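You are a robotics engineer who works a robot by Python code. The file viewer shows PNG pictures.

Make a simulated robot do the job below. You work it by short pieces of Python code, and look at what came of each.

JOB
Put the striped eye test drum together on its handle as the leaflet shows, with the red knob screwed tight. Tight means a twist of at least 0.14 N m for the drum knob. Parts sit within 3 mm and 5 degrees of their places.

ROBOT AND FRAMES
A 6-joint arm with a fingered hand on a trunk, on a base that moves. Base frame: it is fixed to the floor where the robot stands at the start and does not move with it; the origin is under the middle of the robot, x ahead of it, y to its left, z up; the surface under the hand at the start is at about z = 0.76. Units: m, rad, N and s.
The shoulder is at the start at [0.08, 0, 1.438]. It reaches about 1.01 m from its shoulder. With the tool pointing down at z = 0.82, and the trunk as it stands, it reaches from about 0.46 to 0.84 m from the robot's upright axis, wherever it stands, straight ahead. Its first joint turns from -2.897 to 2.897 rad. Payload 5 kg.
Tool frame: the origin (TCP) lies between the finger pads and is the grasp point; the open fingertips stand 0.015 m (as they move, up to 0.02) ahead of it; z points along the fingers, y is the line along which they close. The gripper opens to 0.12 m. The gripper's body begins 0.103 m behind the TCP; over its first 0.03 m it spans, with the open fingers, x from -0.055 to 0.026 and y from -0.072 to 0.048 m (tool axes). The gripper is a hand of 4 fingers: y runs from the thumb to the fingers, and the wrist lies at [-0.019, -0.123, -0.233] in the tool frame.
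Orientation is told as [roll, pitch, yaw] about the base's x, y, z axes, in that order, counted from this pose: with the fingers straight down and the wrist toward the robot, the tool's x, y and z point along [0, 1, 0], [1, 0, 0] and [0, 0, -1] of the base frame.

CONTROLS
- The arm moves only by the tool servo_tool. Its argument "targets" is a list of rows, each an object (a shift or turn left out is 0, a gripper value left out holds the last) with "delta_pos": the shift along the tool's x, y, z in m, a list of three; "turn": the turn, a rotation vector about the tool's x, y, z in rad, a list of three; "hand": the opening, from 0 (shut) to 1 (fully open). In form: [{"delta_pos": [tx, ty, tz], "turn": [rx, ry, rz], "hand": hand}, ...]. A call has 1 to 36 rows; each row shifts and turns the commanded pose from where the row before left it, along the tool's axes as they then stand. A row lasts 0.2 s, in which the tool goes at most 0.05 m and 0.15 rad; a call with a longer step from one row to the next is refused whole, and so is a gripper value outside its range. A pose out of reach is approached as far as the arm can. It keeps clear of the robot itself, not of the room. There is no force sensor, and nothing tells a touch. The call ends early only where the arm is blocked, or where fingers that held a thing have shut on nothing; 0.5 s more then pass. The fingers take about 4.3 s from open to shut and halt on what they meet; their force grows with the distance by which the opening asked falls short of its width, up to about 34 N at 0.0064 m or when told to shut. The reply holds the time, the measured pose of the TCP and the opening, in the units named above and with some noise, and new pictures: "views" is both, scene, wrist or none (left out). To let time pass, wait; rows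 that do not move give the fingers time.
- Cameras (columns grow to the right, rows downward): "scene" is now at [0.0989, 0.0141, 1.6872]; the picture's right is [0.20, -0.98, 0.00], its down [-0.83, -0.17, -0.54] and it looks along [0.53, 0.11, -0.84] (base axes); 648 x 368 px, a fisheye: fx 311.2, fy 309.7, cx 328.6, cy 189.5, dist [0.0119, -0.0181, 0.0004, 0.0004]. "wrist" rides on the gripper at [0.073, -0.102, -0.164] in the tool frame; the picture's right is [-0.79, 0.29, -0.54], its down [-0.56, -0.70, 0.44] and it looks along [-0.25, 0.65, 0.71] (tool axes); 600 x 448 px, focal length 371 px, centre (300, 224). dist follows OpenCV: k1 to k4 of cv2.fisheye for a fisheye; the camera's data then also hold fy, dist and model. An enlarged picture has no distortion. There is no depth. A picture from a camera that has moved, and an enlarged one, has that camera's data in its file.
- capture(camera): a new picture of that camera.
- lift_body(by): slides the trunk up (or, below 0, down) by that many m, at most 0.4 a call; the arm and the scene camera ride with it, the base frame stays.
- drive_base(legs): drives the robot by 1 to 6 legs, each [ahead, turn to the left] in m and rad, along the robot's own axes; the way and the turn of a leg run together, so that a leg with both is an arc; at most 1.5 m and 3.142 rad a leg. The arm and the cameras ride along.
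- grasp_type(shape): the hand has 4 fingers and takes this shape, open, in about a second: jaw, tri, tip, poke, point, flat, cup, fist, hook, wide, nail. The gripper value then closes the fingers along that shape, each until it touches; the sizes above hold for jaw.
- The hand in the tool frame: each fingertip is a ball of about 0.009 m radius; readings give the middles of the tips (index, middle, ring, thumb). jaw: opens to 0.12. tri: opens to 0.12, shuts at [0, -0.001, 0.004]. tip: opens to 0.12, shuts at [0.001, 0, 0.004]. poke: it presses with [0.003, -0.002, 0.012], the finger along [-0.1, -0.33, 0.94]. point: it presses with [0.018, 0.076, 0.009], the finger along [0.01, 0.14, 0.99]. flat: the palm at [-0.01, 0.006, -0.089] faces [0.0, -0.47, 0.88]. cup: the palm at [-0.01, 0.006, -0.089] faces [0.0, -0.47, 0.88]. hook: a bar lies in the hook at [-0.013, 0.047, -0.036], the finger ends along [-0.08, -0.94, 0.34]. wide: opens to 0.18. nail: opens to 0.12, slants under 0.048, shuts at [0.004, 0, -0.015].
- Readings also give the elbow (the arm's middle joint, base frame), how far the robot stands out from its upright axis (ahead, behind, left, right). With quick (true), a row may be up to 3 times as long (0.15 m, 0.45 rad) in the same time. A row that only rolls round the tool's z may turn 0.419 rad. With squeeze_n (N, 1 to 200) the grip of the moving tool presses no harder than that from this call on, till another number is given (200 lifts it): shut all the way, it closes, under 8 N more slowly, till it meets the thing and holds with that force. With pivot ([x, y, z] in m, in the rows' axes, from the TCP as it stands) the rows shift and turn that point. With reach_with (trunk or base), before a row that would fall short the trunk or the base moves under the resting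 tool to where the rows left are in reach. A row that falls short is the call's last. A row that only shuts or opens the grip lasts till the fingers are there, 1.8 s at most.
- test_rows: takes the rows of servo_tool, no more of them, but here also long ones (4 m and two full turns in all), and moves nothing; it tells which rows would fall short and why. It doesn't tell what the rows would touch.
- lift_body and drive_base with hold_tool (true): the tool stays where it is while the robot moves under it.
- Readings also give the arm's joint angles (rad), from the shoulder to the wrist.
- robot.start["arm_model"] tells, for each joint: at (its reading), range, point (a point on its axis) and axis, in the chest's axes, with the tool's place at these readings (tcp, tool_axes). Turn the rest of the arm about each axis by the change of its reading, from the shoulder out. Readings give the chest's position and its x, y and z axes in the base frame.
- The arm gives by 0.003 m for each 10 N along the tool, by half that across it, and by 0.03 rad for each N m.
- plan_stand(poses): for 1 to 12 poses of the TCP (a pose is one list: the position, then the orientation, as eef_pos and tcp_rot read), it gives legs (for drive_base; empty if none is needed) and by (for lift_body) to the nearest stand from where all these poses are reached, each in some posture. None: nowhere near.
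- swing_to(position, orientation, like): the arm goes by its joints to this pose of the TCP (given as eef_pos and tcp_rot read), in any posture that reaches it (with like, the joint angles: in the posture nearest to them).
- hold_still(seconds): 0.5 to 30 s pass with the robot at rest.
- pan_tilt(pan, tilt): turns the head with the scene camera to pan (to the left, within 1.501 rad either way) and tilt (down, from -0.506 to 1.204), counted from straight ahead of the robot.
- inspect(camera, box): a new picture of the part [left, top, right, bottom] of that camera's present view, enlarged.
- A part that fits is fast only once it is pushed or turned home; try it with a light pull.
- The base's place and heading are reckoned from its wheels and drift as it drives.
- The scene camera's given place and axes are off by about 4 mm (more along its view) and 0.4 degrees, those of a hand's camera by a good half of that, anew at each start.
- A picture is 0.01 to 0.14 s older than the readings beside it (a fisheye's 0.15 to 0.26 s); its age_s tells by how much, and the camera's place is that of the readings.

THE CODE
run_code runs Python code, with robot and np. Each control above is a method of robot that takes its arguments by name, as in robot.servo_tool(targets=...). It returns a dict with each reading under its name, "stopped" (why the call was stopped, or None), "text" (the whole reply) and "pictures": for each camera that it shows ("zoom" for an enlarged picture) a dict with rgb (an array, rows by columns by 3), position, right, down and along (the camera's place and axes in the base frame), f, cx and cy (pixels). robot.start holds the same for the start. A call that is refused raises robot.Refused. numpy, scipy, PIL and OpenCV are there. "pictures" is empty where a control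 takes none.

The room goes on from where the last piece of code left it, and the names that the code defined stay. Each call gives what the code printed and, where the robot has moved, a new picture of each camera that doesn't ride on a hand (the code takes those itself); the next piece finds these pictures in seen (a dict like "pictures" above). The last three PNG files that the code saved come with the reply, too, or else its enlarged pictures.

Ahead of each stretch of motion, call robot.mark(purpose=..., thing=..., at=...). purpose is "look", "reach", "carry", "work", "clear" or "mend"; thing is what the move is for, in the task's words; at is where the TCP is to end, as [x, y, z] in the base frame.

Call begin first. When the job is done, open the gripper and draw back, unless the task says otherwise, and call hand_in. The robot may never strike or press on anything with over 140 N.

Request:
begin()

```text
The code runs in /workdir/runs/start0.
clock: 0.0
eef_pos: [0.6104, 0.3719, 1.2176]
tcp_rot: [0.001, 0.001, -0.001]
gripper_width: 0.1197
shape: jaw
fingertips: [[0.0084, 0.0681, 0.0039], [-0.0138, 0.0691, 0.0047], [-0.036, 0.069, 0.0009], [-0.0004, -0.069, 0.0017]]
joint angles: [-0.716, 0.812, 0.0, 1.756, -0.45, -2.009, 0.403]
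elbow: [0.322, 0.2132, 1.1865]
trunk travel left (down, up): [-0.717, 0.123]
robot x, y, heading: [-0.0012, -0.0006, 0.001]
stands out: [0.702, 0.296, 0.464, 0.338]
chest position: [-0.0003, -0.0, 1.4374]
chest axes: [[1.0, 0.0, -0.0001], [0.0, 1.0, -0.0001], [0.0001, 0.0001, 1.0]]
head pan, tilt: [0.201, 1.004]
at 0 s; pictures: scene
```

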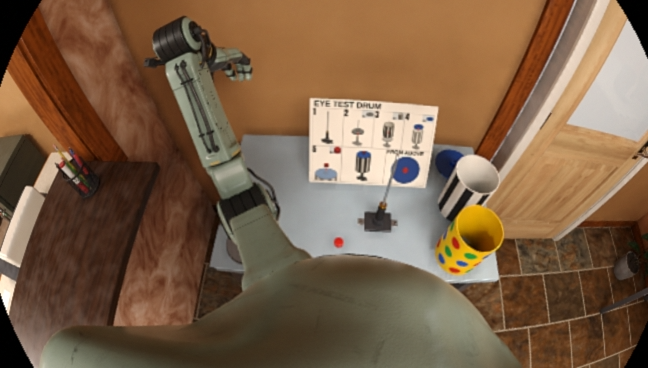

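```python
from PIL import Image
print(robot.start.keys())
print(robot.start['arm_model'])
r=robot.inspect(camera='scene', box=[300,90,445,195])
z=r['pictures']['zoom']
print({k:v for k,v in z.items() if k!='rgb'}, z['rgb'].shape)
r=robot.inspect(camera='scene', box=[320,130,520,290])
r=robot.inspect(camera='scene', box=[190,130,370,290])
```

```text
dict_keys(['stopped', 'text', 'clock', 'eef_pos', 'tcp_rot', 'gripper_width', 'shape', 'fingertips', 'joint angles', 'elbow', 'trunk travel left (down, up)', 'robot x, y, heading', 'stands out', 'chest position', 'chest axes', 'head pan, tilt', 'pictures', 'arm_model'])
{'at': [-0.71506, 0.81193, 0.0, 1.75615, -0.45064, -2.00905, 0.40369], 'range': [[-2.86234, 2.86234], [-1.15192, 2.16421], [0.0, 0.0], [0.03491, 2.56563], [-2.86234, 2.86234], [-2.00713, 2.00713], [-3.00197, 3.00197]], 'point': [[0.0799, -0.0002, 0.1051], [0.0799, -0.0002, 0.0001], [0.1468, 0.0579, -0.0839], [0.3231, 0.211, -0.2519], [0.3922, 0.271, -0.1815], [0.4868, 0.3531, 0.0127], [0.529, 0.3532, -0.0432]], 'axis': [[0.0001, 0.0001, -1.0], [0.6556, -0.7551, 0.0], [0.0, 0.0, 0.0], [0.6556, -0.7551, 0.0], [0.4096, 0.3555, 0.8402], [0.3139, -0.9196, 0.2362], [0.6018, 0.0003, -0.7986]], 'slides': [False, False, False, False, False, False, False], 'tcp': [0.6098, 0.3727, -0.2203], 'tool_axes': [[-0.0001, 1.0, 0.0003], [1.0, 0.0001, 0.0], [0.0, 0.0003, -1.0]]}
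{'position': array([0.0989, 0.0141, 1.6872]), 'right': array([ 1.986e-01, -9.801e-01,  1.000e-04]), 'down': array([-0.8265, -0.1675, -0.5375]), 'along': array([ 0.5268,  0.1066, -0.8433]), 'f': 1291.5, 'cx': 122.8, 'cy': 537.3, 'age_s': 0.189} (648, 648, 3)
at 0 s; pictures: 002_zoom.png, 003_zoom.png, 004_zoom.png
```

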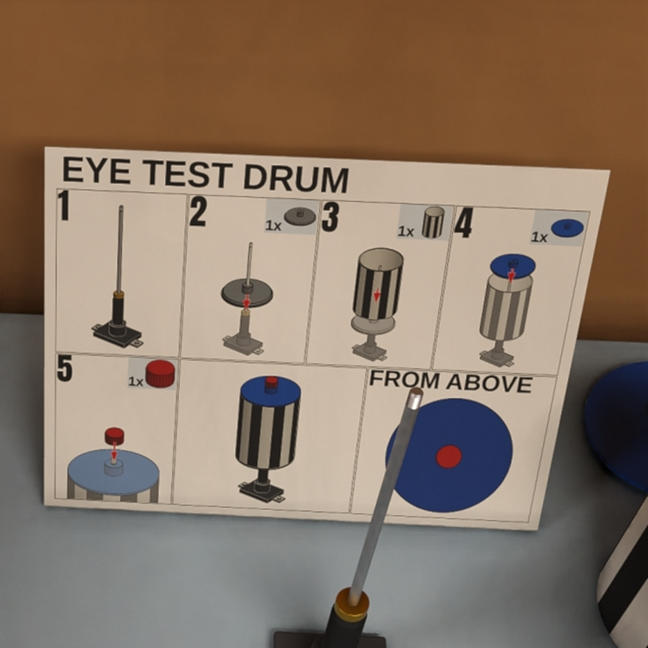

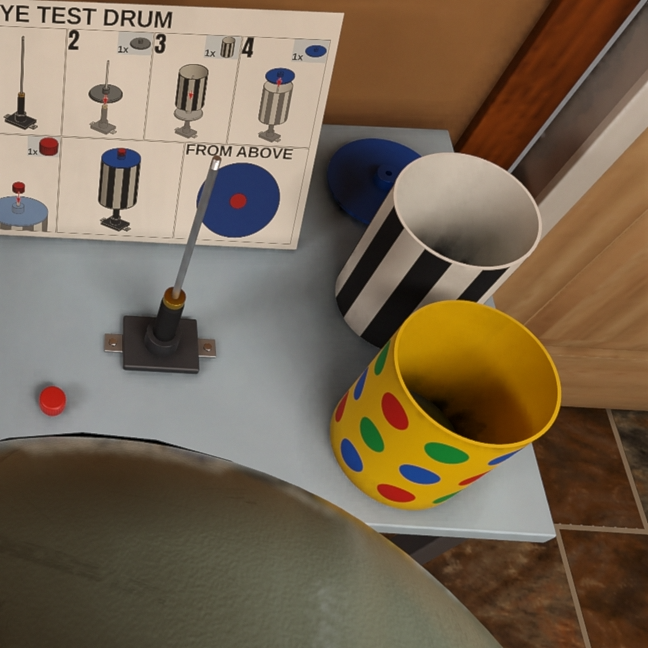

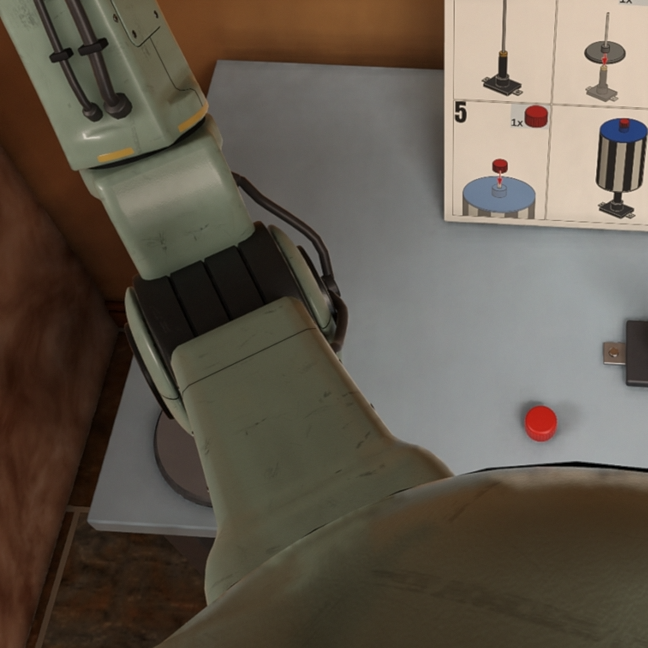

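```python
r=robot.inspect(camera='scene', box=[338,98,392,152])
r=robot.inspect(camera='scene', box=[385,100,441,156])
r=robot.inspect(camera='scene', box=[305,130,385,190])
```

```text
at 0 s; pictures: 005_zoom.png, 006_zoom.png, 007_zoom.png
```

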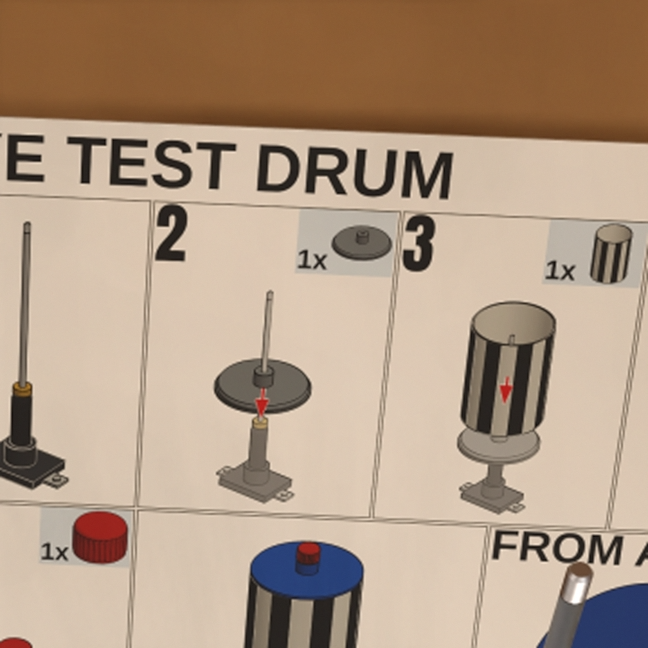

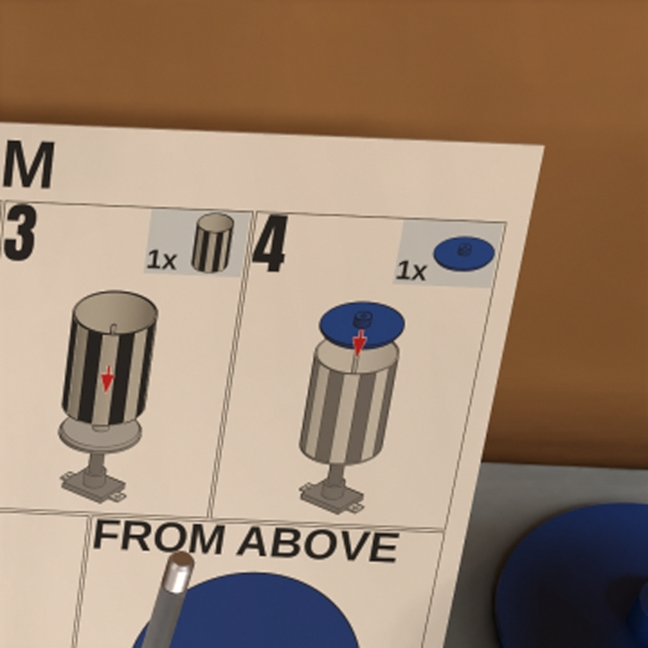

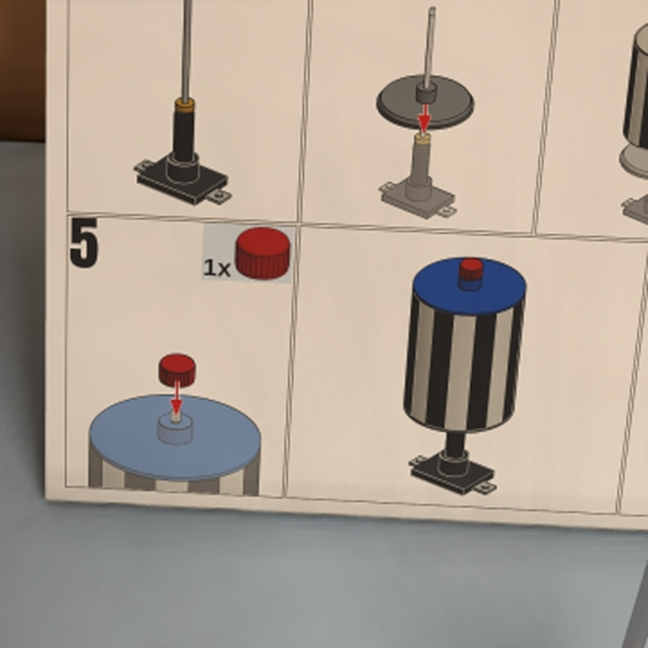

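```python
r=robot.capture(camera='wrist')
w=r['pictures']['wrist']
print({k:v for k,v in w.items() if k!='rgb'})
Image.fromarray(w['rgb']).save('w.png')
print({k:v for k,v in robot.start['pictures']['scene'].items() if k!='rgb'})
r=robot.inspect(camera='scene', box=[345,145,435,240]); z1=r['pictures']['zoom']
Image.fromarray(z1['rgb']).save('z1.png')
r=robot.inspect(camera='scene', box=[425,135,485,195]); z2=r['pictures']['zoom']
Image.fromarray(z2['rgb']).save('z2.png')
```

```text
{'position': array([0.508 , 0.4465, 1.3815]), 'right': array([ 0.2872, -0.7891,  0.5429]), 'down': array([-0.7005, -0.5597, -0.4428]), 'along': array([ 0.6532, -0.2532, -0.7136]), 'f': 370.9, 'cx': 300.0, 'cy': 224.0, 'age_s': 0.027}
{'position': array([0.0989, 0.0141, 1.6872]), 'right': array([ 1.986e-01, -9.801e-01,  1.000e-04]), 'down': array([-0.8265, -0.1675, -0.5375]), 'along': array([ 0.5268,  0.1066, -0.8433]), 'f': 311.2, 'cx': 328.6, 'cy': 189.5, 'fy': 309.7, 'dist': array([ 0.0119, -0.0181,  0.0004,  0.0004]), 'model': 'fisheye', 'age_s': 0.189}
at 0 s; pictures: w.png, z1.png, z2.png
```

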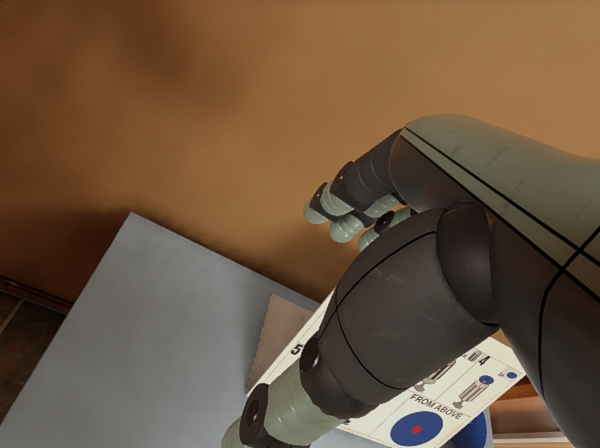

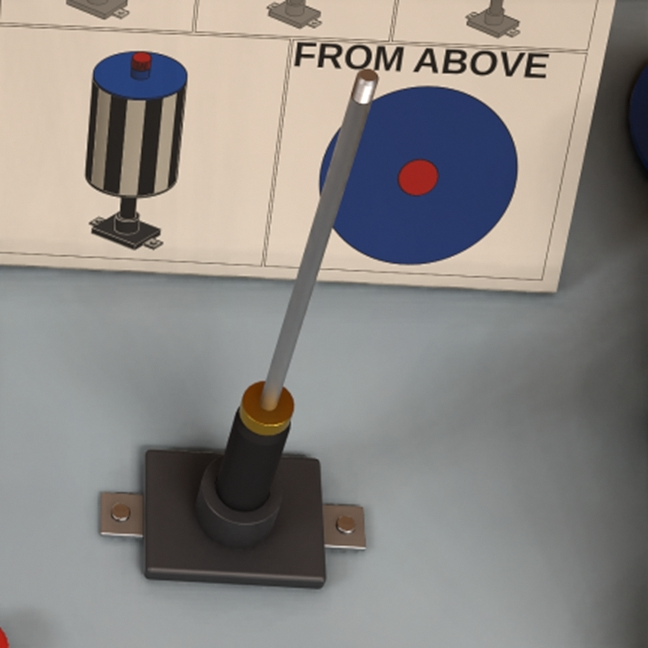

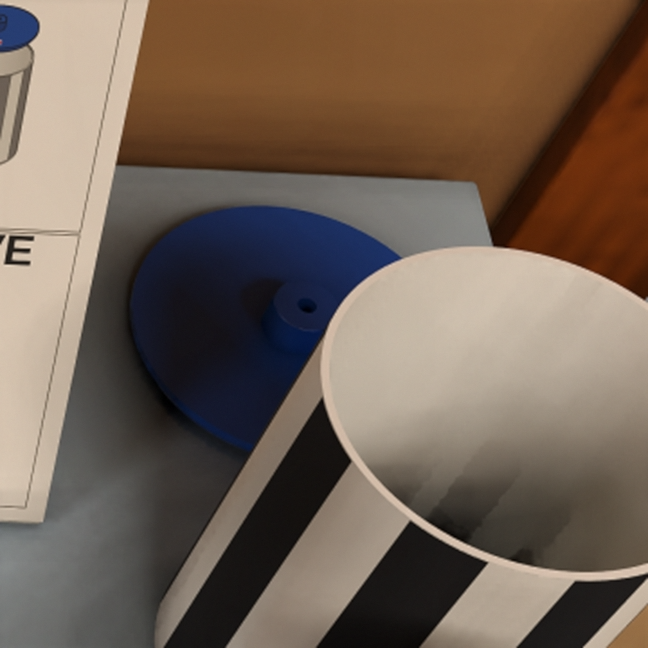

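```python
import cv2
from scipy.spatial.transform import Rotation as Rot
def ray(p,u,v):
    if p.get('model')=='fisheye':
        K=np.array([[p['f'],0,p['cx']],[0,p['fy'],p['cy']],[0,0,1]])
        xy=cv2.fisheye.undistortPoints(np.array([[[u,v]]],float),K,np.array(p['dist'],float))[0,0]
    else:
        xy=((u-p['cx'])/p['f'],(v-p['cy'])/p.get('fy',p['f']))
    d=xy[0]*np.array(p['right'])+xy[1]*np.array(p['down'])+np.array(p['along'])
    return np.array(p['position']),d/np.linalg.norm(d)
def onz(p,u,v,z):
    o,d=ray(p,u,v); return o+d*(z-o[2])/d[2]
def proj(p,P):
    P=np.atleast_2d(P)-np.array(p['position'])
    c=np.stack([P@np.array(p['right']),P@np.array(p['down']),P@np.array(p['along'])],1)
    if p.get('model')=='fisheye':
        K=np.array([[p['f'],0,p['cx']],[0,p['fy'],p['cy']],[0,0,1]])
        return cv2.fisheye.distortPoints((c[:,:2]/c[:,2:])[None],K,np.array(p['dist'],float))[0]
    return np.stack([p['cx']+p['f']*c[:,0]/c[:,2],p['cy']+p.get('fy',p['f'])*c[:,1]/c[:,2]],1)
def zoom(box,cam='scene',name=None):
    z=robot.inspect(camera=cam,box=[int(round(b)) for b in box])['pictures']['zoom']
    if name: Image.fromarray(z['rgb']).save(name)
    return z
S0=robot.start['pictures']['scene']
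np.set_printoptions(precision=4,suppress=True)
for n,(u,v) in dict(knob=(339,243),stand=(377,222),tblFL=(244,135),tblFR=(472,147),tblNL=(211,267),tblNR=(498,280),grey=(235,250),blue=(450,163),leafL=(309,183),leafR=(425,189)).items():
    print(n,onz(S0,u,v,0.76))
print('lugs',onz(z1,121,513,0.764),onz(z1,346,525,0.764))
zk=zoom([324,228,354,258],name='zk.png')
zg=zoom([215,225,265,275],name='zg.png')
zs=zoom([425,145,510,230],name='zs.png')
```

```text
knob [0.4841 0.0579 0.76  ]
stand [ 0.5832 -0.0532  0.76  ]
tblFL [0.872  0.5278 0.76  ]
tblFR [ 1.0082 -0.4201  0.76  ]
tblNL [0.3097 0.4449 0.76  ]
tblNR [ 0.4375 -0.4947  0.76  ]
grey [0.3868 0.384  0.76  ]
blue [ 0.8959 -0.3145  0.76  ]
leafL [0.6914 0.2057 0.76  ]
leafR [ 0.7502 -0.2132  0.76  ]
lugs [ 0.5727 -0.0001  0.764 ] [ 0.5887 -0.113   0.764 ]
at 0 s; pictures: zk.png, zg.png, zs.png
```

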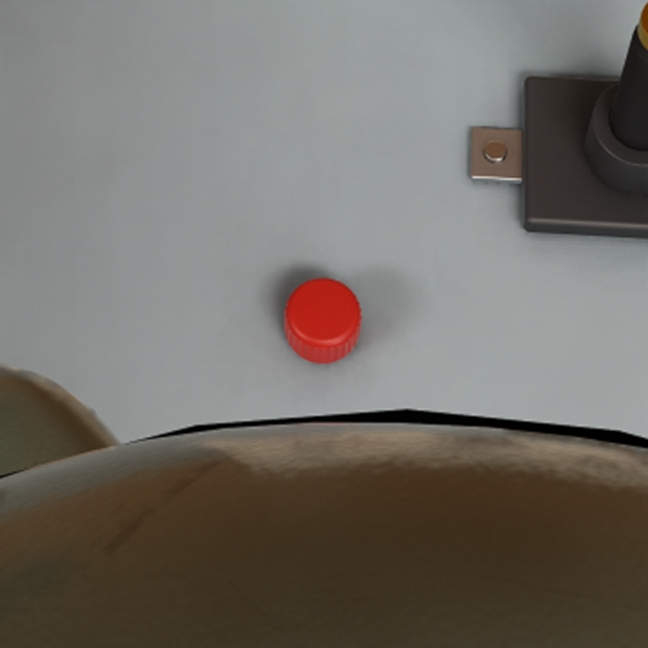

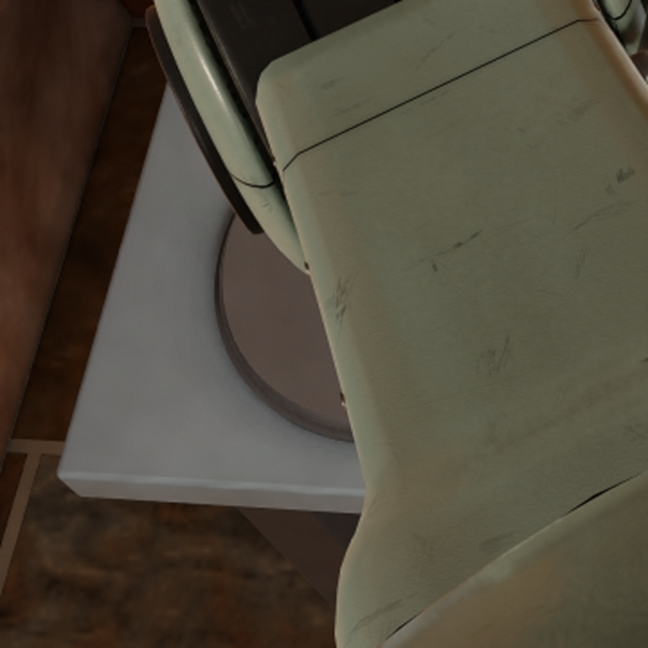

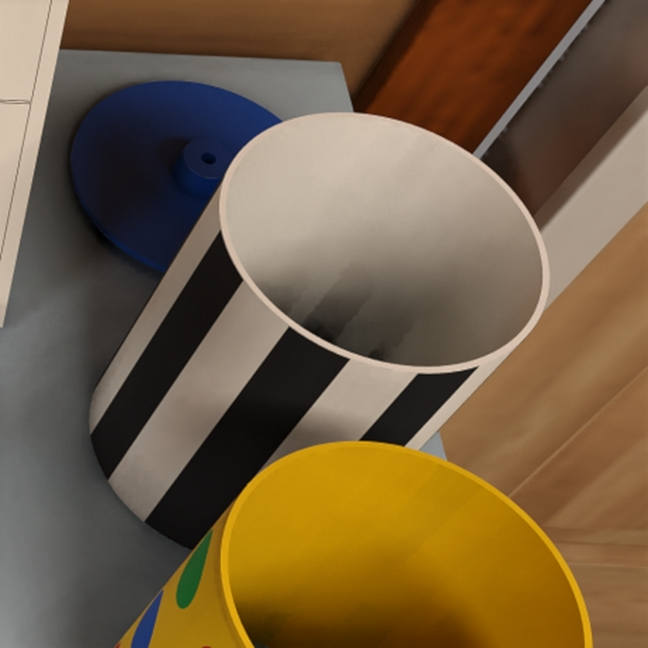

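```python
from scipy.optimize import least_squares
def fitcirc(P):
    P=np.array(P)[:,:2]
    A=np.c_[2*P,np.ones(len(P))]; b=(P**2).sum(1)
    s=np.linalg.lstsq(A,b,rcond=None)[0]
    r=np.sqrt(s[2]+s[0]**2+s[1]**2)
    return s[:2],r,np.std(np.linalg.norm(P-s[:2],axis=1)-r)
def height_on_axis(p,u,v,xy):
    o,d=ray(p,u,v); t=((np.array(xy)-o[:2])@d[:2])/(d[:2]@d[:2]); P=o+t*d
    return P
rodxy=np.array([0.5807,-0.0566])
for n,(u,v) in dict(top=(367,76),thread=(362,97),collar=(268,403),boss=(240,492)).items():
    print(n,height_on_axis(z1,u,v,rodxy))
print('f',z1['f'],z2['f'],zs['f'],zk['f'],zg['f'])
# sleeve
bot=[(89,420),(93,447),(108,480),(146,522),(185,547)]
print('sleeve bottom',fitcirc([onz(zs,u,v,0.76) for u,v in bot]))
top=[(219,205),(235,157),(280,121),(338,112),(420,128),(485,163),(535,222),(549,275),(530,333),(480,365),(425,374),(350,359),(290,328),(243,279)]
for zt in (0.94,0.96,0.98,1.0):
    print(zt,fitcirc([onz(zs,u,v,zt) for u,v in top]))
bl=[(131,300),(145,255),(190,218),(255,206),(330,220),(395,255)]
print('blue',fitcirc([onz(z2,u,v,0.772) for u,v in bl]))
for zt in (0.78,0.79,0.8): print('bluehole',onz(z2,307,305,zt), np.linalg.norm(onz(z2,298,305,zt)-onz(z2,316,305,zt)), np.linalg.norm(onz(z2,274,305,zt)-onz(z2,307,305,zt)))
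gr=[(234,214),(223,255),(222,300),(238,355),(280,402),(345,428)]
print('grey',fitcirc([onz(zg,u,v,0.772) for u,v in gr]))
kn=[(288,312),(323,279),(358,312),(323,344)]
print('knob',fitcirc([onz(zk,u,v,0.78) for u,v in kn]), onz(zk,322,363,0.76), np.linalg.norm(onz(zk,284,320,0.77)-onz(zk,361,320,0.77)))
print('rod dia',np.linalg.norm(onz(z1,355,80,1.12)-onz(z1,379,80,1.12)))
```

```text
top [ 0.5807 -0.0563  1.1202]
thread [ 0.5807 -0.0567  1.1082]
collar [ 0.5807 -0.0563  0.8829]
boss [ 0.5808 -0.0559  0.7935]
f 2014.5 2417.3 1888.5 2417.3 2417.3
sleeve bottom (array([ 0.7044, -0.3418]), np.float64(0.07736214365054181), np.float64(0.00011189525228246221))
0.94 (array([ 0.7181, -0.3494]), np.float64(0.07774656212476466), np.float64(0.00047656922887542397))
0.96 (array([ 0.7015, -0.3397]), np.float64(0.07566555136125408), np.float64(0.0004638130931988764))
0.98 (array([ 0.6849, -0.33  ]), np.float64(0.07358454059773933), np.float64(0.0004510569575223256))
1.0 (array([ 0.6684, -0.3202]), np.float64(0.07150352983423268), np.float64(0.0004383008218458089))
blue (array([ 0.8827, -0.3235]), np.float64(0.0744105834584035), np.float64(0.000287483454025157))
bluehole [ 0.8905 -0.3287  0.78  ] 0.008530008645282014 0.015638322227589686
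bluehole [ 0.8818 -0.325   0.79  ] 0.008435982976793543 0.015465942132488414
bluehole [ 0.8731 -0.3212  0.8   ] 0.00834195730830491 0.015293562037387153
grey (array([0.419 , 0.3428]), np.float64(0.07455092252117987), np.float64(0.0002705256058563423))
knob (array([0.4804, 0.058 ]), np.float64(0.014010382185746134), np.float64(4.523163685482005e-05)) [0.4666 0.0553 0.76  ] 0.031195471206380557
rod dia 0.008622298947719898
at 0 s; pictures: none, as the robot has not moved
```

```python
AM=robot.start['arm_model']
q0=np.array(AM['at']); QR=np.array(AM['range']); PT=np.array(AM['point']); AX=np.array(AM['axis'])
ACT=[0,1,3,4,5,6]
R0=np.array([[0,1,0],[1,0,0],[0,0,-1]],float).T
def rpy2R(rpy): return Rot.from_euler('xyz',rpy).as_matrix()@R0
def R2rpy(R): return Rot.from_matrix(R@R0.T).as_euler('xyz')
def fk(q,full=False):
    R=np.eye(3); t=np.zeros(3); pts=[]
    for i in range(7):
        pts.append(R@PT[i]+t)
        if i==2: continue
        a=AX[i]/np.linalg.norm(AX[i])
        Ri=Rot.from_rotvec(a*(q[i]-q0[i])).as_matrix()
        ti=PT[i]-Ri@PT[i]
        t=R@ti+t; R=R@Ri
    p=R@np.array(AM['tcp'])+t; Rt=R@np.array(AM['tool_axes']).T
    return (p,Rt,np.array(pts)) if full else (p,Rt)
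def ik(p,R,qs=None,chest=(0,0,1.4374),head=0.0):
    Rc=Rot.from_euler('z',head).as_matrix()
    pc=Rc.T@(np.array(p)-np.array(chest)); Rr=Rc.T@R
    qs=np.array(q0 if qs is None else qs,float)
    def f(x):
        q=np.zeros(7); q[ACT]=x
        pp,RR=fk(q)
        return np.r_[pp-pc,0.3*Rot.from_matrix(RR@Rr.T).as_rotvec()]
    x0=np.clip(qs[ACT],QR[ACT,0]+1e-3,QR[ACT,1]-1e-3)
    s=least_squares(f,x0,bounds=(QR[ACT,0],QR[ACT,1]),xtol=1e-7,ftol=1e-8,max_nfev=60)
    q=np.zeros(7); q[ACT]=s.x
    return q,np.linalg.norm(s.fun)
def margin(q): return np.min(np.minimum(q-QR[:,0],QR[:,1]-q)[ACT])
def Rtool(yaw,tx=0,ty=0):
    # yaw about base z; then turn about tool y by ty, about tool x by tx
    return Rot.from_euler('z',yaw).as_matrix()@R0@Rot.from_euler('y',ty).as_matrix()@Rot.from_euler('x',tx).as_matrix()
print(fk(q0,True))
d=np.radians
print('up in tool',Rtool(0,0,d(30)).T@[0,0,1],Rtool(0,0,d(-30)).T@[0,0,1])
for ty in (-30,-45):
  for yaw in range(-180,180,30):
    R=Rtool(d(yaw),0,d(ty)); out=[]
    for p in ([0.419,0.343,0.785],[0.58,-0.056,1.16],[0.58,-0.056,0.905]):
        q,e=ik(p,R); out.append((round(e,3),round(margin(q),2)))
    print(ty,yaw,out,q)
```

```text
(array([ 0.6098,  0.3727, -0.2203]), array([[-0.0001,  1.    ,  0.    ],
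       [ 1.    ,  0.0001,  0.0003],
       [ 0.0003,  0.    , -1.    ]]), array([[ 0.0799, -0.0002,  0.1051],
       [ 0.0799, -0.0002,  0.0001],
       [ 0.1468,  0.0579, -0.0839],
       [ 0.3231,  0.211 , -0.2519],
       [ 0.3922,  0.271 , -0.1815],
       [ 0.4868,  0.3531,  0.0127],
       [ 0.529 ,  0.3532, -0.0432]]))
up in tool [ 0.5    0.    -0.866] [-0.5    0.    -0.866]
-30 -180 [(np.float64(0.0), np.float64(0.17)), (np.float64(0.196), np.float64(0.0)), (np.float64(0.14), np.float64(0.0))] [ 0.1437  0.9072  0.      0.4302  0.3984 -2.0071 -3.002 ]
-30 -150 [(np.float64(0.003), np.float64(0.0)), (np.float64(0.167), np.float64(0.0)), (np.float64(0.01), np.float64(0.0))] [ 0.1222  1.1013  0.      0.0349 -0.0473 -1.9639  2.3168]
-30 -120 [(np.float64(0.013), np.float64(0.17)), (np.float64(0.144), np.float64(0.0)), (np.float64(0.021), np.float64(0.0))] [-0.0005  1.0027  0.      0.2307 -0.3592 -2.0071  1.8983]
-30 -90 [(np.float64(0.02), np.float64(0.17)), (np.float64(0.172), np.float64(0.0)), (np.float64(0.033), np.float64(0.0))] [-0.1036  0.6852  0.      0.8389 -0.6811 -2.0071  1.3347]
-30 -60 [(np.float64(0.006), np.float64(0.17)), (np.float64(0.083), np.float64(0.0)), (np.float64(0.0), np.float64(0.1))] [-0.1891  0.4008  0.      1.3966 -0.835  -1.9076  0.8115]
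-30 -30 [(np.float64(0.0), np.float64(0.2)), (np.float64(0.02), np.float64(0.0)), (np.float64(0.0), np.float64(0.39))] [-0.2044  0.198   0.      1.6935 -0.7744 -1.6147  0.3999]
-30 0 [(np.float64(0.0), np.float64(0.39)), (np.float64(0.0), np.float64(0.04)), (np.float64(0.0), np.float64(0.65))] [-0.1156  0.0235  0.      1.9117 -0.5052 -1.2985 -0.0885]
-30 30 [(np.float64(0.0), np.float64(0.72)), (np.float64(0.0), np.float64(0.06)), (np.float64(0.0), np.float64(0.56))] [ 0.0899 -0.0595  0.      2.0025  0.022  -1.1365 -0.7933]
-30 60 [(np.float64(0.0), np.float64(0.89)), (np.float64(0.0), np.float64(0.01)), (np.float64(0.0), np.float64(0.63))] [ 0.3089 -0.0001  0.      1.9384  0.5437 -1.3336 -1.4971]
-30 90 [(np.float64(0.0), np.float64(0.84)), (np.float64(0.034), np.float64(0.0)), (np.float64(0.0), np.float64(0.32))] [ 0.4199  0.1636  0.      1.7394  0.7992 -1.6841 -1.9824]
-30 120 [(np.float64(0.0), np.float64(0.84)), (np.float64(0.105), np.float64(0.0)), (np.float64(0.0), np.float64(0.01))] [ 0.4198  0.3646  0.      1.453   0.8379 -1.998  -2.3996]
-30 150 [(np.float64(0.0), np.float64(0.45)), (np.float64(0.197), np.float64(0.0)), (np.float64(0.056), np.float64(0.0))] [ 0.3332  0.7618  0.      0.6497  0.61   -2.0071 -3.002 ]
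-45 -180 [(np.float64(0.001), np.float64(0.0)), (np.float64(0.267), np.float64(0.0)), (np.float64(0.172), np.float64(0.0))] [ 0.2188  0.7294  0.      0.7158  0.6636 -2.0071 -3.002 ]
-45 -150 [(np.float64(0.004), np.float64(0.17)), (np.float64(0.186), np.float64(0.0)), (np.float64(0.027), np.float64(0.0))] [ 0.1824  1.0821  0.      0.0349  0.0482 -2.0071  2.1648]
-45 -120 [(np.float64(0.04), np.float64(0.11)), (np.float64(0.162), np.float64(0.0)), (np.float64(0.022), np.float64(0.0))] [ 0.0354  1.0757  0.      0.0588 -0.3029 -2.0071  1.7819]
-45 -90 [(np.float64(0.056), np.float64(0.08)), (np.float64(0.192), np.float64(0.0)), (np.float64(0.004), np.float64(0.0))] [-0.1022  0.9245  0.      0.3283 -0.6388 -2.0071  1.3559]
-45 -60 [(np.float64(0.05), np.float64(0.15)), (np.float64(0.086), np.float64(0.0)), (np.float64(0.0), np.float64(0.05))] [-0.218   0.5381  0.      1.0747 -0.935  -1.9616  0.7702]
-45 -30 [(np.float64(0.021), np.float64(0.17)), (np.float64(0.0), np.float64(0.0)), (np.float64(0.0), np.float64(0.34))] [-0.283   0.2741  0.      1.49   -0.9781 -1.6708  0.3754]
-45 0 [(np.float64(0.0), np.float64(0.33)), (np.float64(0.0), np.float64(0.19)), (np.float64(0.0), np.float64(0.72))] [-0.2471  0.0296  0.      1.8062 -0.8098 -1.285  -0.0194]
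-45 30 [(np.float64(0.0), np.float64(0.62)), (np.float64(0.0), np.float64(0.12)), (np.float64(0.0), np.float64(0.58))] [-0.0423 -0.1423  0.      1.986  -0.2848 -0.9108 -0.6953]
-45 60 [(np.float64(0.0), np.float64(1.0)), (np.float64(0.0), np.float64(0.12)), (np.float64(0.0), np.float64(0.58))] [ 0.2747 -0.1387  0.      1.9827  0.5456 -1.0272 -1.6797]
-45 90 [(np.float64(0.0), np.float64(0.87)), (np.float64(0.0), np.float64(0.07)), (np.float64(0.0), np.float64(0.51))] [ 0.4732  0.0373  0.      1.7973  0.9192 -1.4978 -2.2239]
-45 120 [(np.float64(0.0), np.float64(0.83)), (np.float64(0.054), np.float64(0.0)), (np.float64(0.0), np.float64(0.1))] [ 0.5044  0.2831  0.      1.4773  0.9978 -1.9031 -2.5943]
-45 150 [(np.float64(0.0), np.float64(0.38)), (np.float64(0.155), np.float64(0.0)), (np.float64(0.057), np.float64(0.0))] [ 0.4051  0.5403  0.      1.0026  0.8537 -2.0071 -3.002 ]
at 0 s; pictures: none, as the robot has not moved
```

```python
def scan(ps,tx,ty,cz,yaws=range(-120,121,15)):
    print('tx',tx,'ty',ty,'chest',cz)
    for yaw in yaws:
        R=Rtool(d(yaw),d(tx),d(ty)); out=[]
        for p in ps:
            q,e=ik(p,R,qs=[0,0.3,0,1.7,0,-1.5,-d(yaw)],chest=(0,0,cz)); out.append('%5.2f'%margin(q) if e<0.001 else '  -- ')
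        print('%4d'%yaw,' '.join(out))
for cz in (1.4374,1.555):
    scan([[0.419,0.343,0.785],[0.58,-0.056,1.17],[0.58,-0.056,1.03],[0.58,-0.056,0.905]],0,28,cz)
scan([[0.70,-0.34,0.945],[0.58,-0.056,1.33],[0.58,-0.056,1.2],[0.58,-0.056,1.125],[0.58,-0.056,1.07],[0.48,0.058,0.775]],0,0,1.555)
scan([[0.70,-0.34,0.945],[0.58,-0.056,1.33],[0.58,-0.056,1.2],[0.58,-0.056,1.125],[0.58,-0.056,1.07],[0.48,0.058,0.775]],0,20,1.555)
```

```text
tx 0 ty 28 chest 1.4374
-120   --    --    --   0.10
-105   --    --   0.03  0.27
 -90  0.15   --   0.19  0.46
 -75  0.26   --   0.33  0.60
 -60  0.42  0.00  0.30  0.56
 -45  0.61  0.03  0.30  0.56
 -30  0.84  0.04  0.34  0.60
 -15  0.87  0.03  0.40  0.68
   0  0.85  0.00  0.30  0.59
  15  0.87   --   0.19  0.44
  30  0.93   --   0.08  0.30
  45  0.92   --    --   0.18
  60  0.75   --    --   0.09
  75  0.59   --    --   0.02
  90  0.47   --    --    -- 
 105  0.38   --    --   0.02
 120  0.38   --    --    -- 
tx 0 ty 28 chest 1.555
-120   --    --   0.08  0.34
-105   --    --   0.26  0.51
 -90   --   0.14  0.45  0.72
 -75  0.06  0.27  0.59  0.94
 -60  0.31  0.26  0.54  0.89
 -45  0.54  0.26  0.54  0.89
 -30  0.80  0.31  0.58  0.94
 -15  1.09  0.34  0.67  1.02
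   0  1.07  0.25  0.57  0.86
  15  1.10  0.15  0.42  0.69
  30  1.13  0.04  0.29  0.56
  45  1.00   --   0.17  0.46
  60  0.81   --   0.07  0.40
  75  0.49   --   0.00   -- 
  90   --    --    --    -- 
 105   --    --    --    -- 
 120   --    --    --    -- 
tx 0 ty 0 chest 1.555
-120   --    --    --    --    --   0.37
-105   --    --    --    --    --   0.40
 -90  0.49   --    --    --    --   0.47
 -75  0.76   --    --    --   0.11  0.58
 -60  0.89   --    --   0.11  0.24  0.73
 -45  0.95   --   0.02  0.22  0.36  0.90
 -30  0.95   --   0.08  0.30  0.46  1.03
 -15  0.89   --   0.11  0.34  0.51  0.99
   0  0.75   --   0.12  0.34  0.51  0.98
  15  0.48   --   0.09  0.30  0.46  0.99
  30   --    --   0.05  0.23  0.37  1.04
  45   --    --    --   0.14  0.27  1.07
  60   --    --    --   0.04  0.15  0.90
  75   --    --    --    --   0.04  0.75
  90   --    --    --    --    --   0.63
 105   --    --    --    --    --   0.54
 120   --    --    --    --    --   0.49
tx 0 ty 20 chest 1.555
-120  0.51   --    --    --    --   0.14
-105  0.82   --    --    --   0.07  0.34
 -90  0.98   --    --   0.11  0.23  0.55
 -75  1.05   --   0.06  0.25  0.39  0.77
 -60  1.05   --   0.15  0.37  0.48  1.00
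 -45  0.98   --   0.21  0.35  0.46  0.94
 -30  0.83   --   0.23  0.38  0.48  0.92
 -15  0.53   --   0.21  0.42  0.54  0.95
   0   --    --   0.15  0.34  0.48  1.00
  15   --    --   0.08  0.24  0.37  1.08
  30   --    --   0.00  0.14  0.24  0.96
  45   --    --    --   0.03  0.13  0.81
  60   --    --    --    --   0.02  0.70
  75   --    --    --    --    --   0.55
  90   --    --    --    --    --    -- 
 105   --    --    --    --    --    -- 
 120   --    --    --    --    --    --
at 0 s; pictures: none, as the robot has not moved
```

```python
# keep reference pictures from the start pose
REF0={}
REF0['rodtop']=zoom([383,141,413,171]); REF0['stand']=zoom([350,195,404,249]); REF0['leaf']=zoom([300,90,445,195]); REF0['yel']=zoom([425,195,510,280])
robot.mark(purpose='reach',thing='grey bottom disc',at=[0.419,0.343,0.787])
r=robot.grasp_type(shape='tip')
print(r['text'])
last=r
w=robot.capture(camera='wrist')['pictures']['wrist']; Image.fromarray(w['rgb']).save('w.png')
z=zoom([195,30,265,100],name='zh.png')
Image.fromarray(REF0['yel']['rgb']).save('zy.png')
```

```text
clock: 0.9
eef_pos: [0.6102, 0.3719, 1.2177]
tcp_rot: [0.001, 0.001, -0.001]
gripper_width: 0.116
shape: tip
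fingertips: [[-0.0002, 0.0642, 0.0051], [-0.0118, -0.0035, -0.0493], [-0.0332, -0.0081, -0.0625], [-0.0001, -0.0706, 0.0016]]
joint angles: [-0.716, 0.812, 0.0, 1.756, -0.452, -2.009, 0.403]
elbow: [0.322, 0.2132, 1.1865]
trunk travel left (down, up): [-0.717, 0.123]
robot x, y, heading: [-0.0012, -0.0006, 0.001]
stands out: [0.686, 0.296, 0.464, 0.338]
chest position: [-0.0004, -0.0, 1.4374]
chest axes: [[1.0, 0.0, 0.0], [0.0, 1.0, -0.0001], [0.0, 0.0001, 1.0]]
head pan, tilt: [0.201, 1.004]
at 1 s; pictures: scene, w.png, zh.png, zy.png
```

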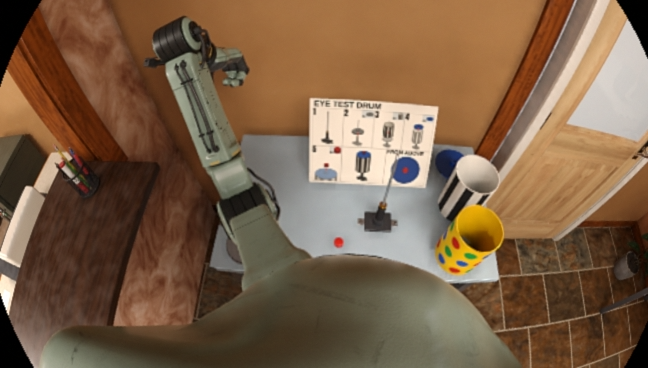

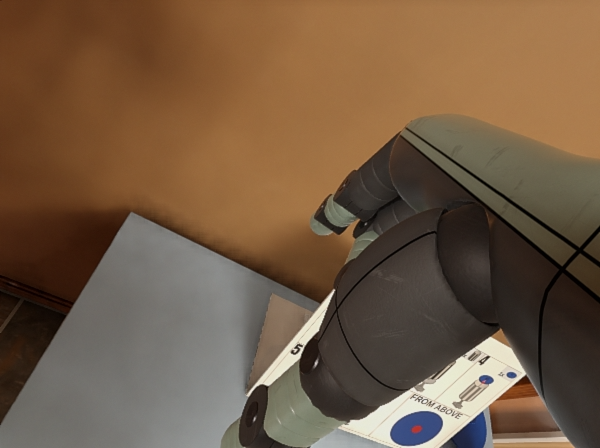

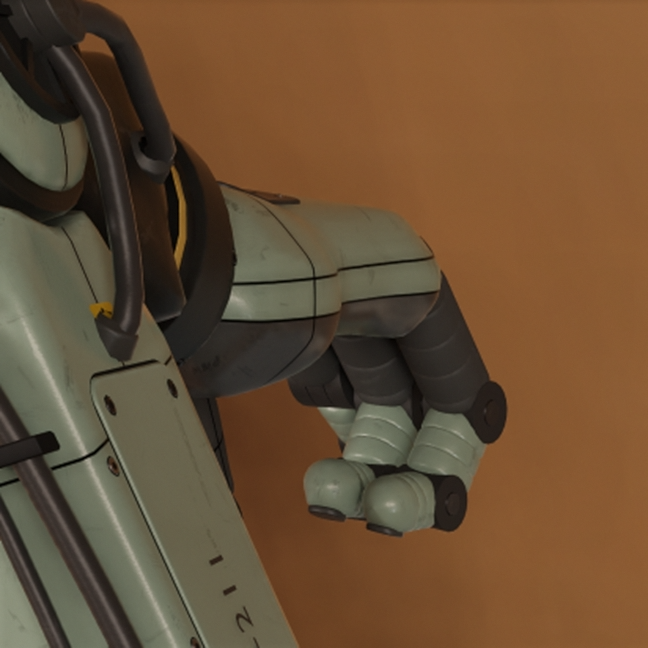

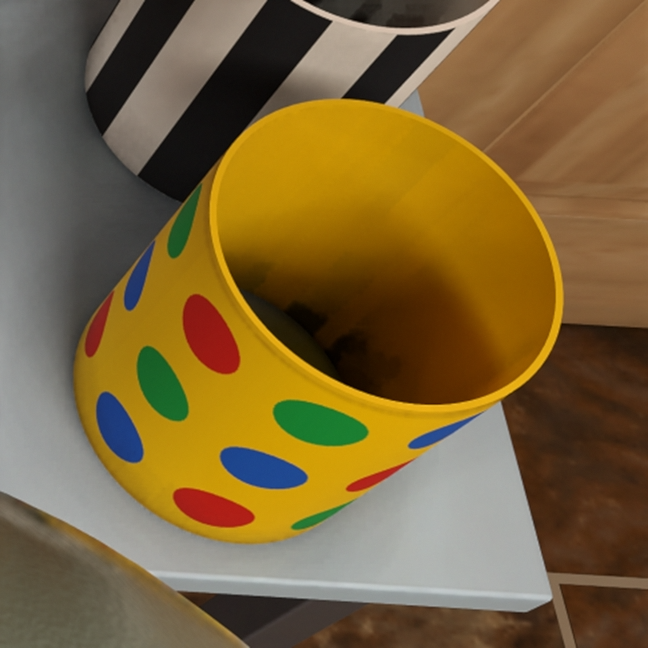

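```python
from scipy.spatial.transform import Slerp
from scipy.interpolate import PchipInterpolator, CubicSpline
CMD={'p':np.array(last['eef_pos']),'R':rpy2R(last['tcp_rot']),'h':1.0}
LOG=[]
def meas(r): return np.array(r['eef_pos']),rpy2R(r['tcp_rot'])
def rows_from(poses,hands=None):
    p,R=CMD['p'].copy(),CMD['R'].copy(); rows=[]
    for i,(pn,Rn) in enumerate(poses):
        row={'delta_pos':[float(x) for x in R.T@(pn-p)],'turn':[float(x) for x in Rot.from_matrix(R.T@Rn).as_rotvec()]}
        if hands is not None and hands[i] is not None: row['hand']=float(hands[i])
        rows.append(row); p,R=pn,Rn
    return rows
def plan(wps,step=0.035,astep=0.11,ease=True):
    # wps: list of (p,R); smooth path through them
    P=[CMD['p']]+[np.array(w[0],float) for w in wps]; Rs=[CMD['R']]
    for w in wps: Rs.append(Rs[-1] if w[1] is None else w[1])
    c=[max(np.linalg.norm(P[i+1]-P[i])/step,np.linalg.norm(Rot.from_matrix(Rs[i].T@Rs[i+1]).as_rotvec())/astep,1e-3) for i in range(len(wps))]
    s=np.r_[0,np.cumsum(c)]
    fp=PchipInterpolator(s,np.array(P)); fr=Slerp(s,Rot.from_matrix(np.array(Rs)))
    n=max(1,int(np.ceil(s[-1]))); 
    if ease and n>=3:
        n+=2; wv=np.ones(n); wv[0]=wv[-1]=0.33; wv[1]=wv[-2]=0.7
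    else: wv=np.ones(n)
    t=np.clip(np.cumsum(wv)/wv.sum()*s[-1],0,s[-1])
    return [(fp(x),fr(x).as_matrix()) for x in t]
def report(r):
    p,R=meas(r)
    print('t',r['clock'],'stopped',r['stopped'],'pos',p,'err mm',np.round((p-CMD['p'])*1000,1),'rot err deg',np.round(np.degrees(Rot.from_matrix(R@CMD['R'].T).as_rotvec()),2),'w',r['gripper_width'])
    print('  q',r['joint angles'],'chest',r['chest position'],'tips',r['fingertips'])
def run(poses,hand=None,views=None,**kw):
    global last
    hands=None
    if hand is not None:
        n=len(poses); hands=[CMD['h']+(hand-CMD['h'])*min(1,(i+1)/max(1,n-1)) for i in range(n)]
    rows=rows_from(poses,hands)
    a=dict(targets=rows,**kw)
    if views: a['views']=views
    r=robot.servo_tool(**a); last=r
    CMD['p'],CMD['R']=np.array(poses[-1][0]),poses[-1][1]
    if hand is not None: CMD['h']=hand
    report(r)
    if r['stopped']: print(r['text'])
    LOG.append({k:v for k,v in r.items() if k not in('pictures','text')})
    return r
def test(poses):
    t=robot.test_rows(targets=rows_from(poses)); print(t['text']); return t
def wrist(name='w.png'):
    r=robot.capture(camera='wrist'); w=r['pictures']['wrist']
    if name: Image.fromarray(w['rgb']).save(name)
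    return w
Rg=Rtool(d(45),0,d(28)); G=np.array([0.419,0.343,0.787])
ps=plan([(G-0.2*Rg[:,2],Rg)])
print(len(ps)); t=test(ps+[(G,Rg)])
print([k for k in t])
```

```text
11
every row is in reach
fingertips at the last pose, as now bent (base frame): [[0.463, 0.39, 0.782], [0.44, 0.316, 0.825], [0.455, 0.296, 0.827], [0.369, 0.294, 0.785]]
['stopped', 'text', 'every row is in reach', 'fingertips at the last pose, as now bent (base frame)', 'pictures']
at 1 s; pictures: scene
```

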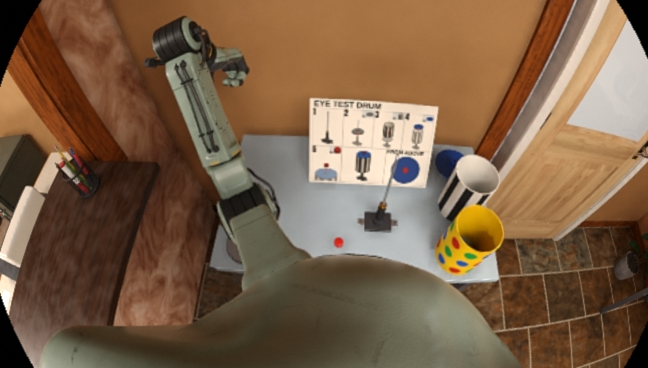

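```python
r=run(ps,hand=0.55)
W1=wrist('w.png'); W1['tool']=meas(last)
zg1=zoom([212,215,282,285],name='zg.png')
```

```text
t 3.6 stopped None pos [0.4873 0.2783 0.9608] err mm [ 1.9  1.7 -2.8] rot err deg [ 0.26 -0.23 -0.02] w 0.0558
  q [-0.241, 0.152, 0.0, 1.878, 0.688, -1.592, -0.204] chest [-0.0005, -0.0001, 1.4374] tips [[-0.0001, 0.0343, 0.0036], [-0.011, -0.0043, -0.0575], [-0.0342, -0.0084, -0.0669], [0.0003, -0.0379, 0.0032]]
at 4 s; pictures: scene, w.png, zg.png
```

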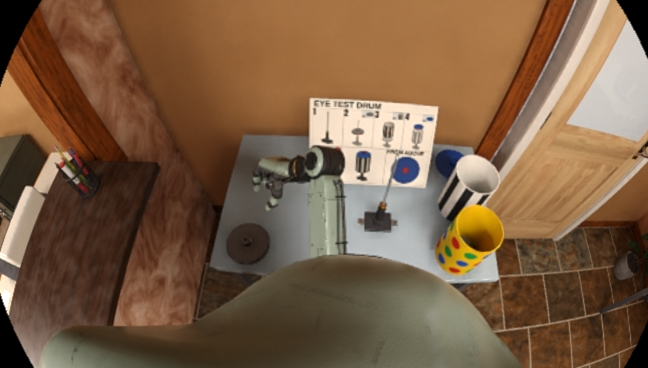

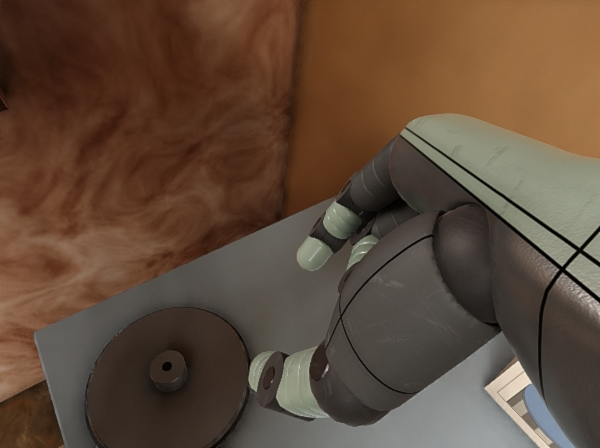

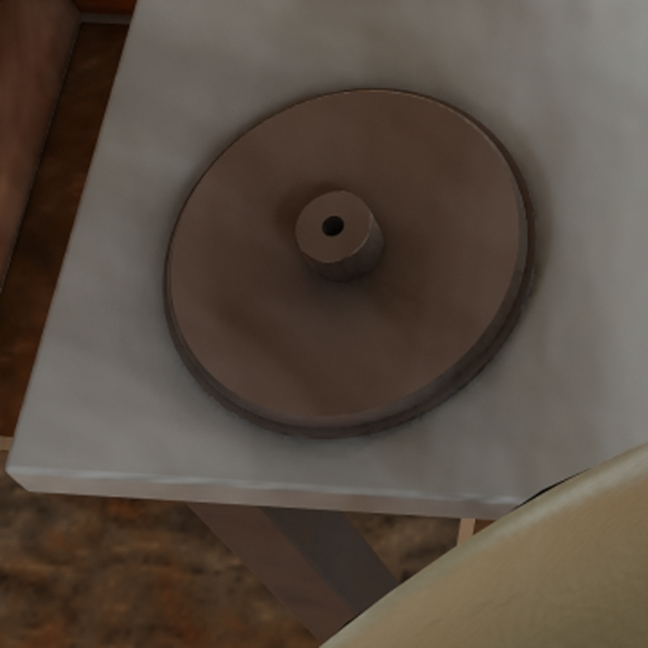

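```python
r=robot.capture(camera='wrist'); print(r['text'], r.keys())
w=r['pictures']['wrist']; print(w['position'],W1['position'])
def tri(obs):
    A=np.zeros((3,3)); b=np.zeros(3); rs=[]
    for p,u,v in obs:
        o,dd=ray(p,u,v); M=np.eye(3)-np.outer(dd,dd); A+=M; b+=M@o; rs.append((o,M))
    X=np.linalg.solve(A,b)
    return X,[round(1000*np.linalg.norm(M@(X-o)),2) for o,M in rs]
def bright(z,name,g=0.6):
    Image.fromarray((255*(z['rgb']/255.)**g).astype(np.uint8)).save(name)
wz1=zoom([118,318,218,418],'wrist'); bright(wz1,'a.png')
wz1b=zoom([20,218,250,448],'wrist'); bright(wz1b,'b.png')
zh1=zoom([240,160,294,214]); bright(zh1,'c.png')
print({k:v for k,v in wz1.items() if k!='rgb'},wz1['rgb'].shape)
print(tri([(zg1,333,225.5),(w,167,366.5)]))
```

```text
taken dict_keys(['stopped', 'text', 'taken', 'pictures'])
[0.4235 0.1964 1.1398] [0.4234 0.1964 1.1397]
{'position': array([0.4235, 0.1964, 1.1398]), 'right': array([ 0.8762, -0.4696,  0.1085]), 'down': array([-0.2906, -0.6943, -0.6585]), 'along': array([ 0.3846,  0.5454, -0.7448]), 'f': 1661.5, 'cx': 891.4, 'cy': -421.1, 'age_s': 0.04} (448, 600, 3)
(array([0.4106, 0.3385, 0.8132]), [np.float64(1.14), np.float64(1.14)])
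at 4 s; pictures: a.png, b.png, c.png
```

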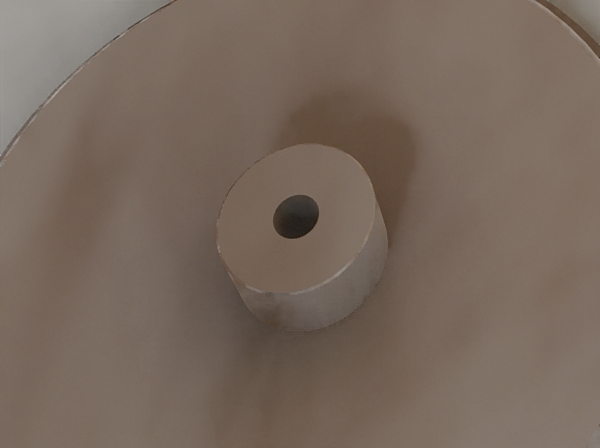

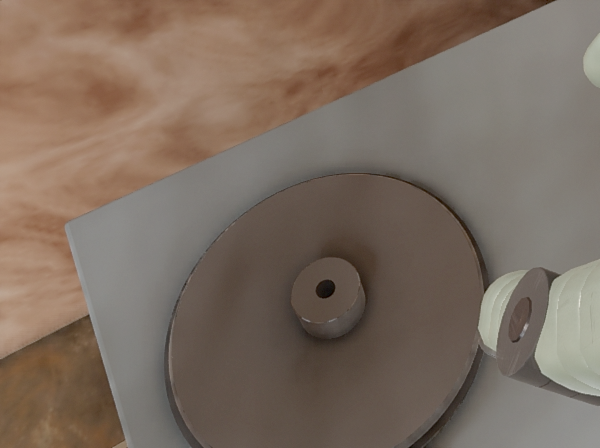

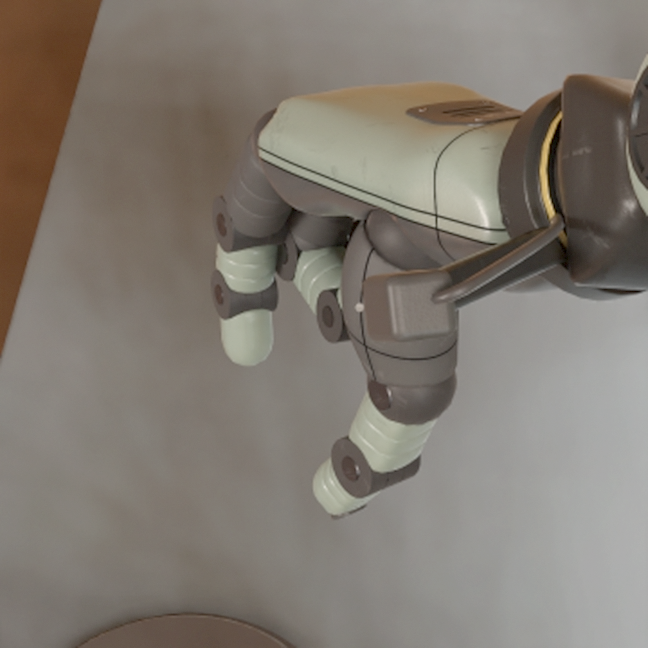

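```python
from scipy.ndimage import map_coordinates, gaussian_filter, gaussian_filter1d
def circ3(c,r,th,n=None):
    P=np.stack([r*np.cos(th),r*np.sin(th),0*th],1)
    if n is not None:
        P=Rot.from_rotvec([n[0],n[1],0]).apply(P)
    return np.array(c)+P
def edgepts(p,c,r,th=None,win=5,n=None,thr=2.0,sig=0.8):
    if th is None: th=np.linspace(0,2*np.pi,120,endpoint=False)
    uv=proj(p,circ3(c,r,th,n)); uv2=proj(p,circ3(c,r,th+1e-3,n)); t=uv2-uv; t/=np.linalg.norm(t,axis=1)[:,None]; nn=np.stack([-t[:,1],t[:,0]],1)
    img=gaussian_filter(p['rgb'].astype(float),(sig,sig,0)); s=np.arange(-win,win+.01,0.25); out=[]
    H,W=img.shape[:2]
    for a,b,tt in zip(uv,nn,t):
        if not(win+1<a[0]<W-win-2 and win+1<a[1]<H-win-2): continue
        pr=0
        for k in(-1,0,1):
            q=a+k*tt+s[:,None]*b
            pr=pr+np.stack([map_coordinates(img[:,:,ch],[q[:,1],q[:,0]],order=1) for ch in range(3)],1)/3
        g=np.linalg.norm(gaussian_filter1d(pr,2,axis=0,order=1,mode='nearest'),axis=1)*4
        i=np.argmax(g)
        if g[i]>thr and 1<i<len(s)-2: out.append(a+s[i]*b)
    return np.array(out)
def robcirc(p,pts,z):
    P=np.array([onz(p,u,v,z) for u,v in pts])[:,:2]
    c,r,_=fitcirc(P)
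    s=least_squares(lambda x:np.linalg.norm(P-x[:2],axis=1)-x[2],np.r_[c,r],loss='cauchy',f_scale=0.00015)
    return s.x[:2],s.x[2],np.median(abs(s.fun))
def refine(p,c,r,z,th=None,wins=(6,3),thr=2.0):
    c=np.array(c[:2])
    for w_ in wins:
        pts=edgepts(p,np.r_[c,z],r,th,w_,thr=thr); c,r,e=robcirc(p,pts,z)
    return c,r,e,pts
def overlay(p,circles=(),pts=(),name='o.png',g=0.7,sc=1,P3=()):
    im=(255*(p['rgb']/255.)**g).astype(np.uint8); im=cv2.resize(im,None,fx=sc,fy=sc,interpolation=cv2.INTER_CUBIC).copy()
    for cc in circles:
        uv=proj(p,circ3(cc[0],cc[1],np.linspace(0,2*np.pi,90),cc[2] if len(cc)>2 else None))
        for u,v in uv:
            x,y=int(round((u+.5)*sc-.5)),int(round((v+.5)*sc-.5))
            if 0<=x<im.shape[1] and 0<=y<im.shape[0]: cv2.circle(im,(x,y),1 if cc[1]>0.03 else 0,(0,255,0),-1)
    for u,v in pts: cv2.circle(im,(int(round((u+.5)*sc-.5)),int(round((v+.5)*sc-.5))),1,(255,0,0),-1)
    for X in P3:
        u,v=proj(p,X)[0]; cv2.drawMarker(im,(int(round((u+.5)*sc-.5)),int(round((v+.5)*sc-.5))),(0,255,255),cv2.MARKER_CROSS,7)
    Image.fromarray(im).save(name)
z=0.795
a=refine(wz1,onz(wz1,296,217,z),0.016,z); b=refine(zg1,onz(zg1,333,225.5,z),0.016,z)
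print('hub',a[:3],b[:3])
ah=refine(wz1,a[0],0.0045,z); print('hole',ah[:3])
z=0.772
a2=refine(wz1b,a[0],0.072,z,wins=(12,6,3)); b2=refine(zg1,b[0],0.072,z,wins=(8,4,2))
print('plug',a2[:3],b2[:3])
overlay(wz1b,[(np.r_[a2[0],z],a2[1])],a2[3],'a.png'); overlay(zg1,[(np.r_[b2[0],z],b2[1])],b2[3],'b.png')
p_,R_=meas(last)
overlay(zh1,P3=[p_+R_@np.array(t) for t in last['fingertips']]+[w['position']],name='c.png')
# hub base
print('hub base',[np.linalg.norm(onz(wz1,320,329,zz)[:2]-a[0]) for zz in (0.765,0.77,0.775)])
print('corner',tri([(zg1,6,470),(wz1b,65,225)]))
```

```text
hub (array([0.41 , 0.345]), np.float64(0.015059519337256138), np.float64(7.311635120184259e-05)) (array([0.4173, 0.3462]), np.float64(0.015001759155567642), np.float64(0.00011080614025116373))
hole (array([0.4098, 0.3453]), np.float64(0.004389583948712093), np.float64(2.0611559931027132e-05))
plug (array([0.4091, 0.3442]), np.float64(0.07302571937603879), np.float64(0.00018477984177411866)) (array([0.4163, 0.3452]), np.float64(0.07206327713244548), np.float64(0.00016700348025087963))
hub base [np.float64(0.012399294210030052), np.float64(0.014121128190882343), np.float64(0.015868582076595493)]
corner (array([0.3045, 0.4415, 0.7738]), [np.float64(1.01), np.float64(1.01)])
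at 4 s; pictures: a.png, b.png, c.png
```

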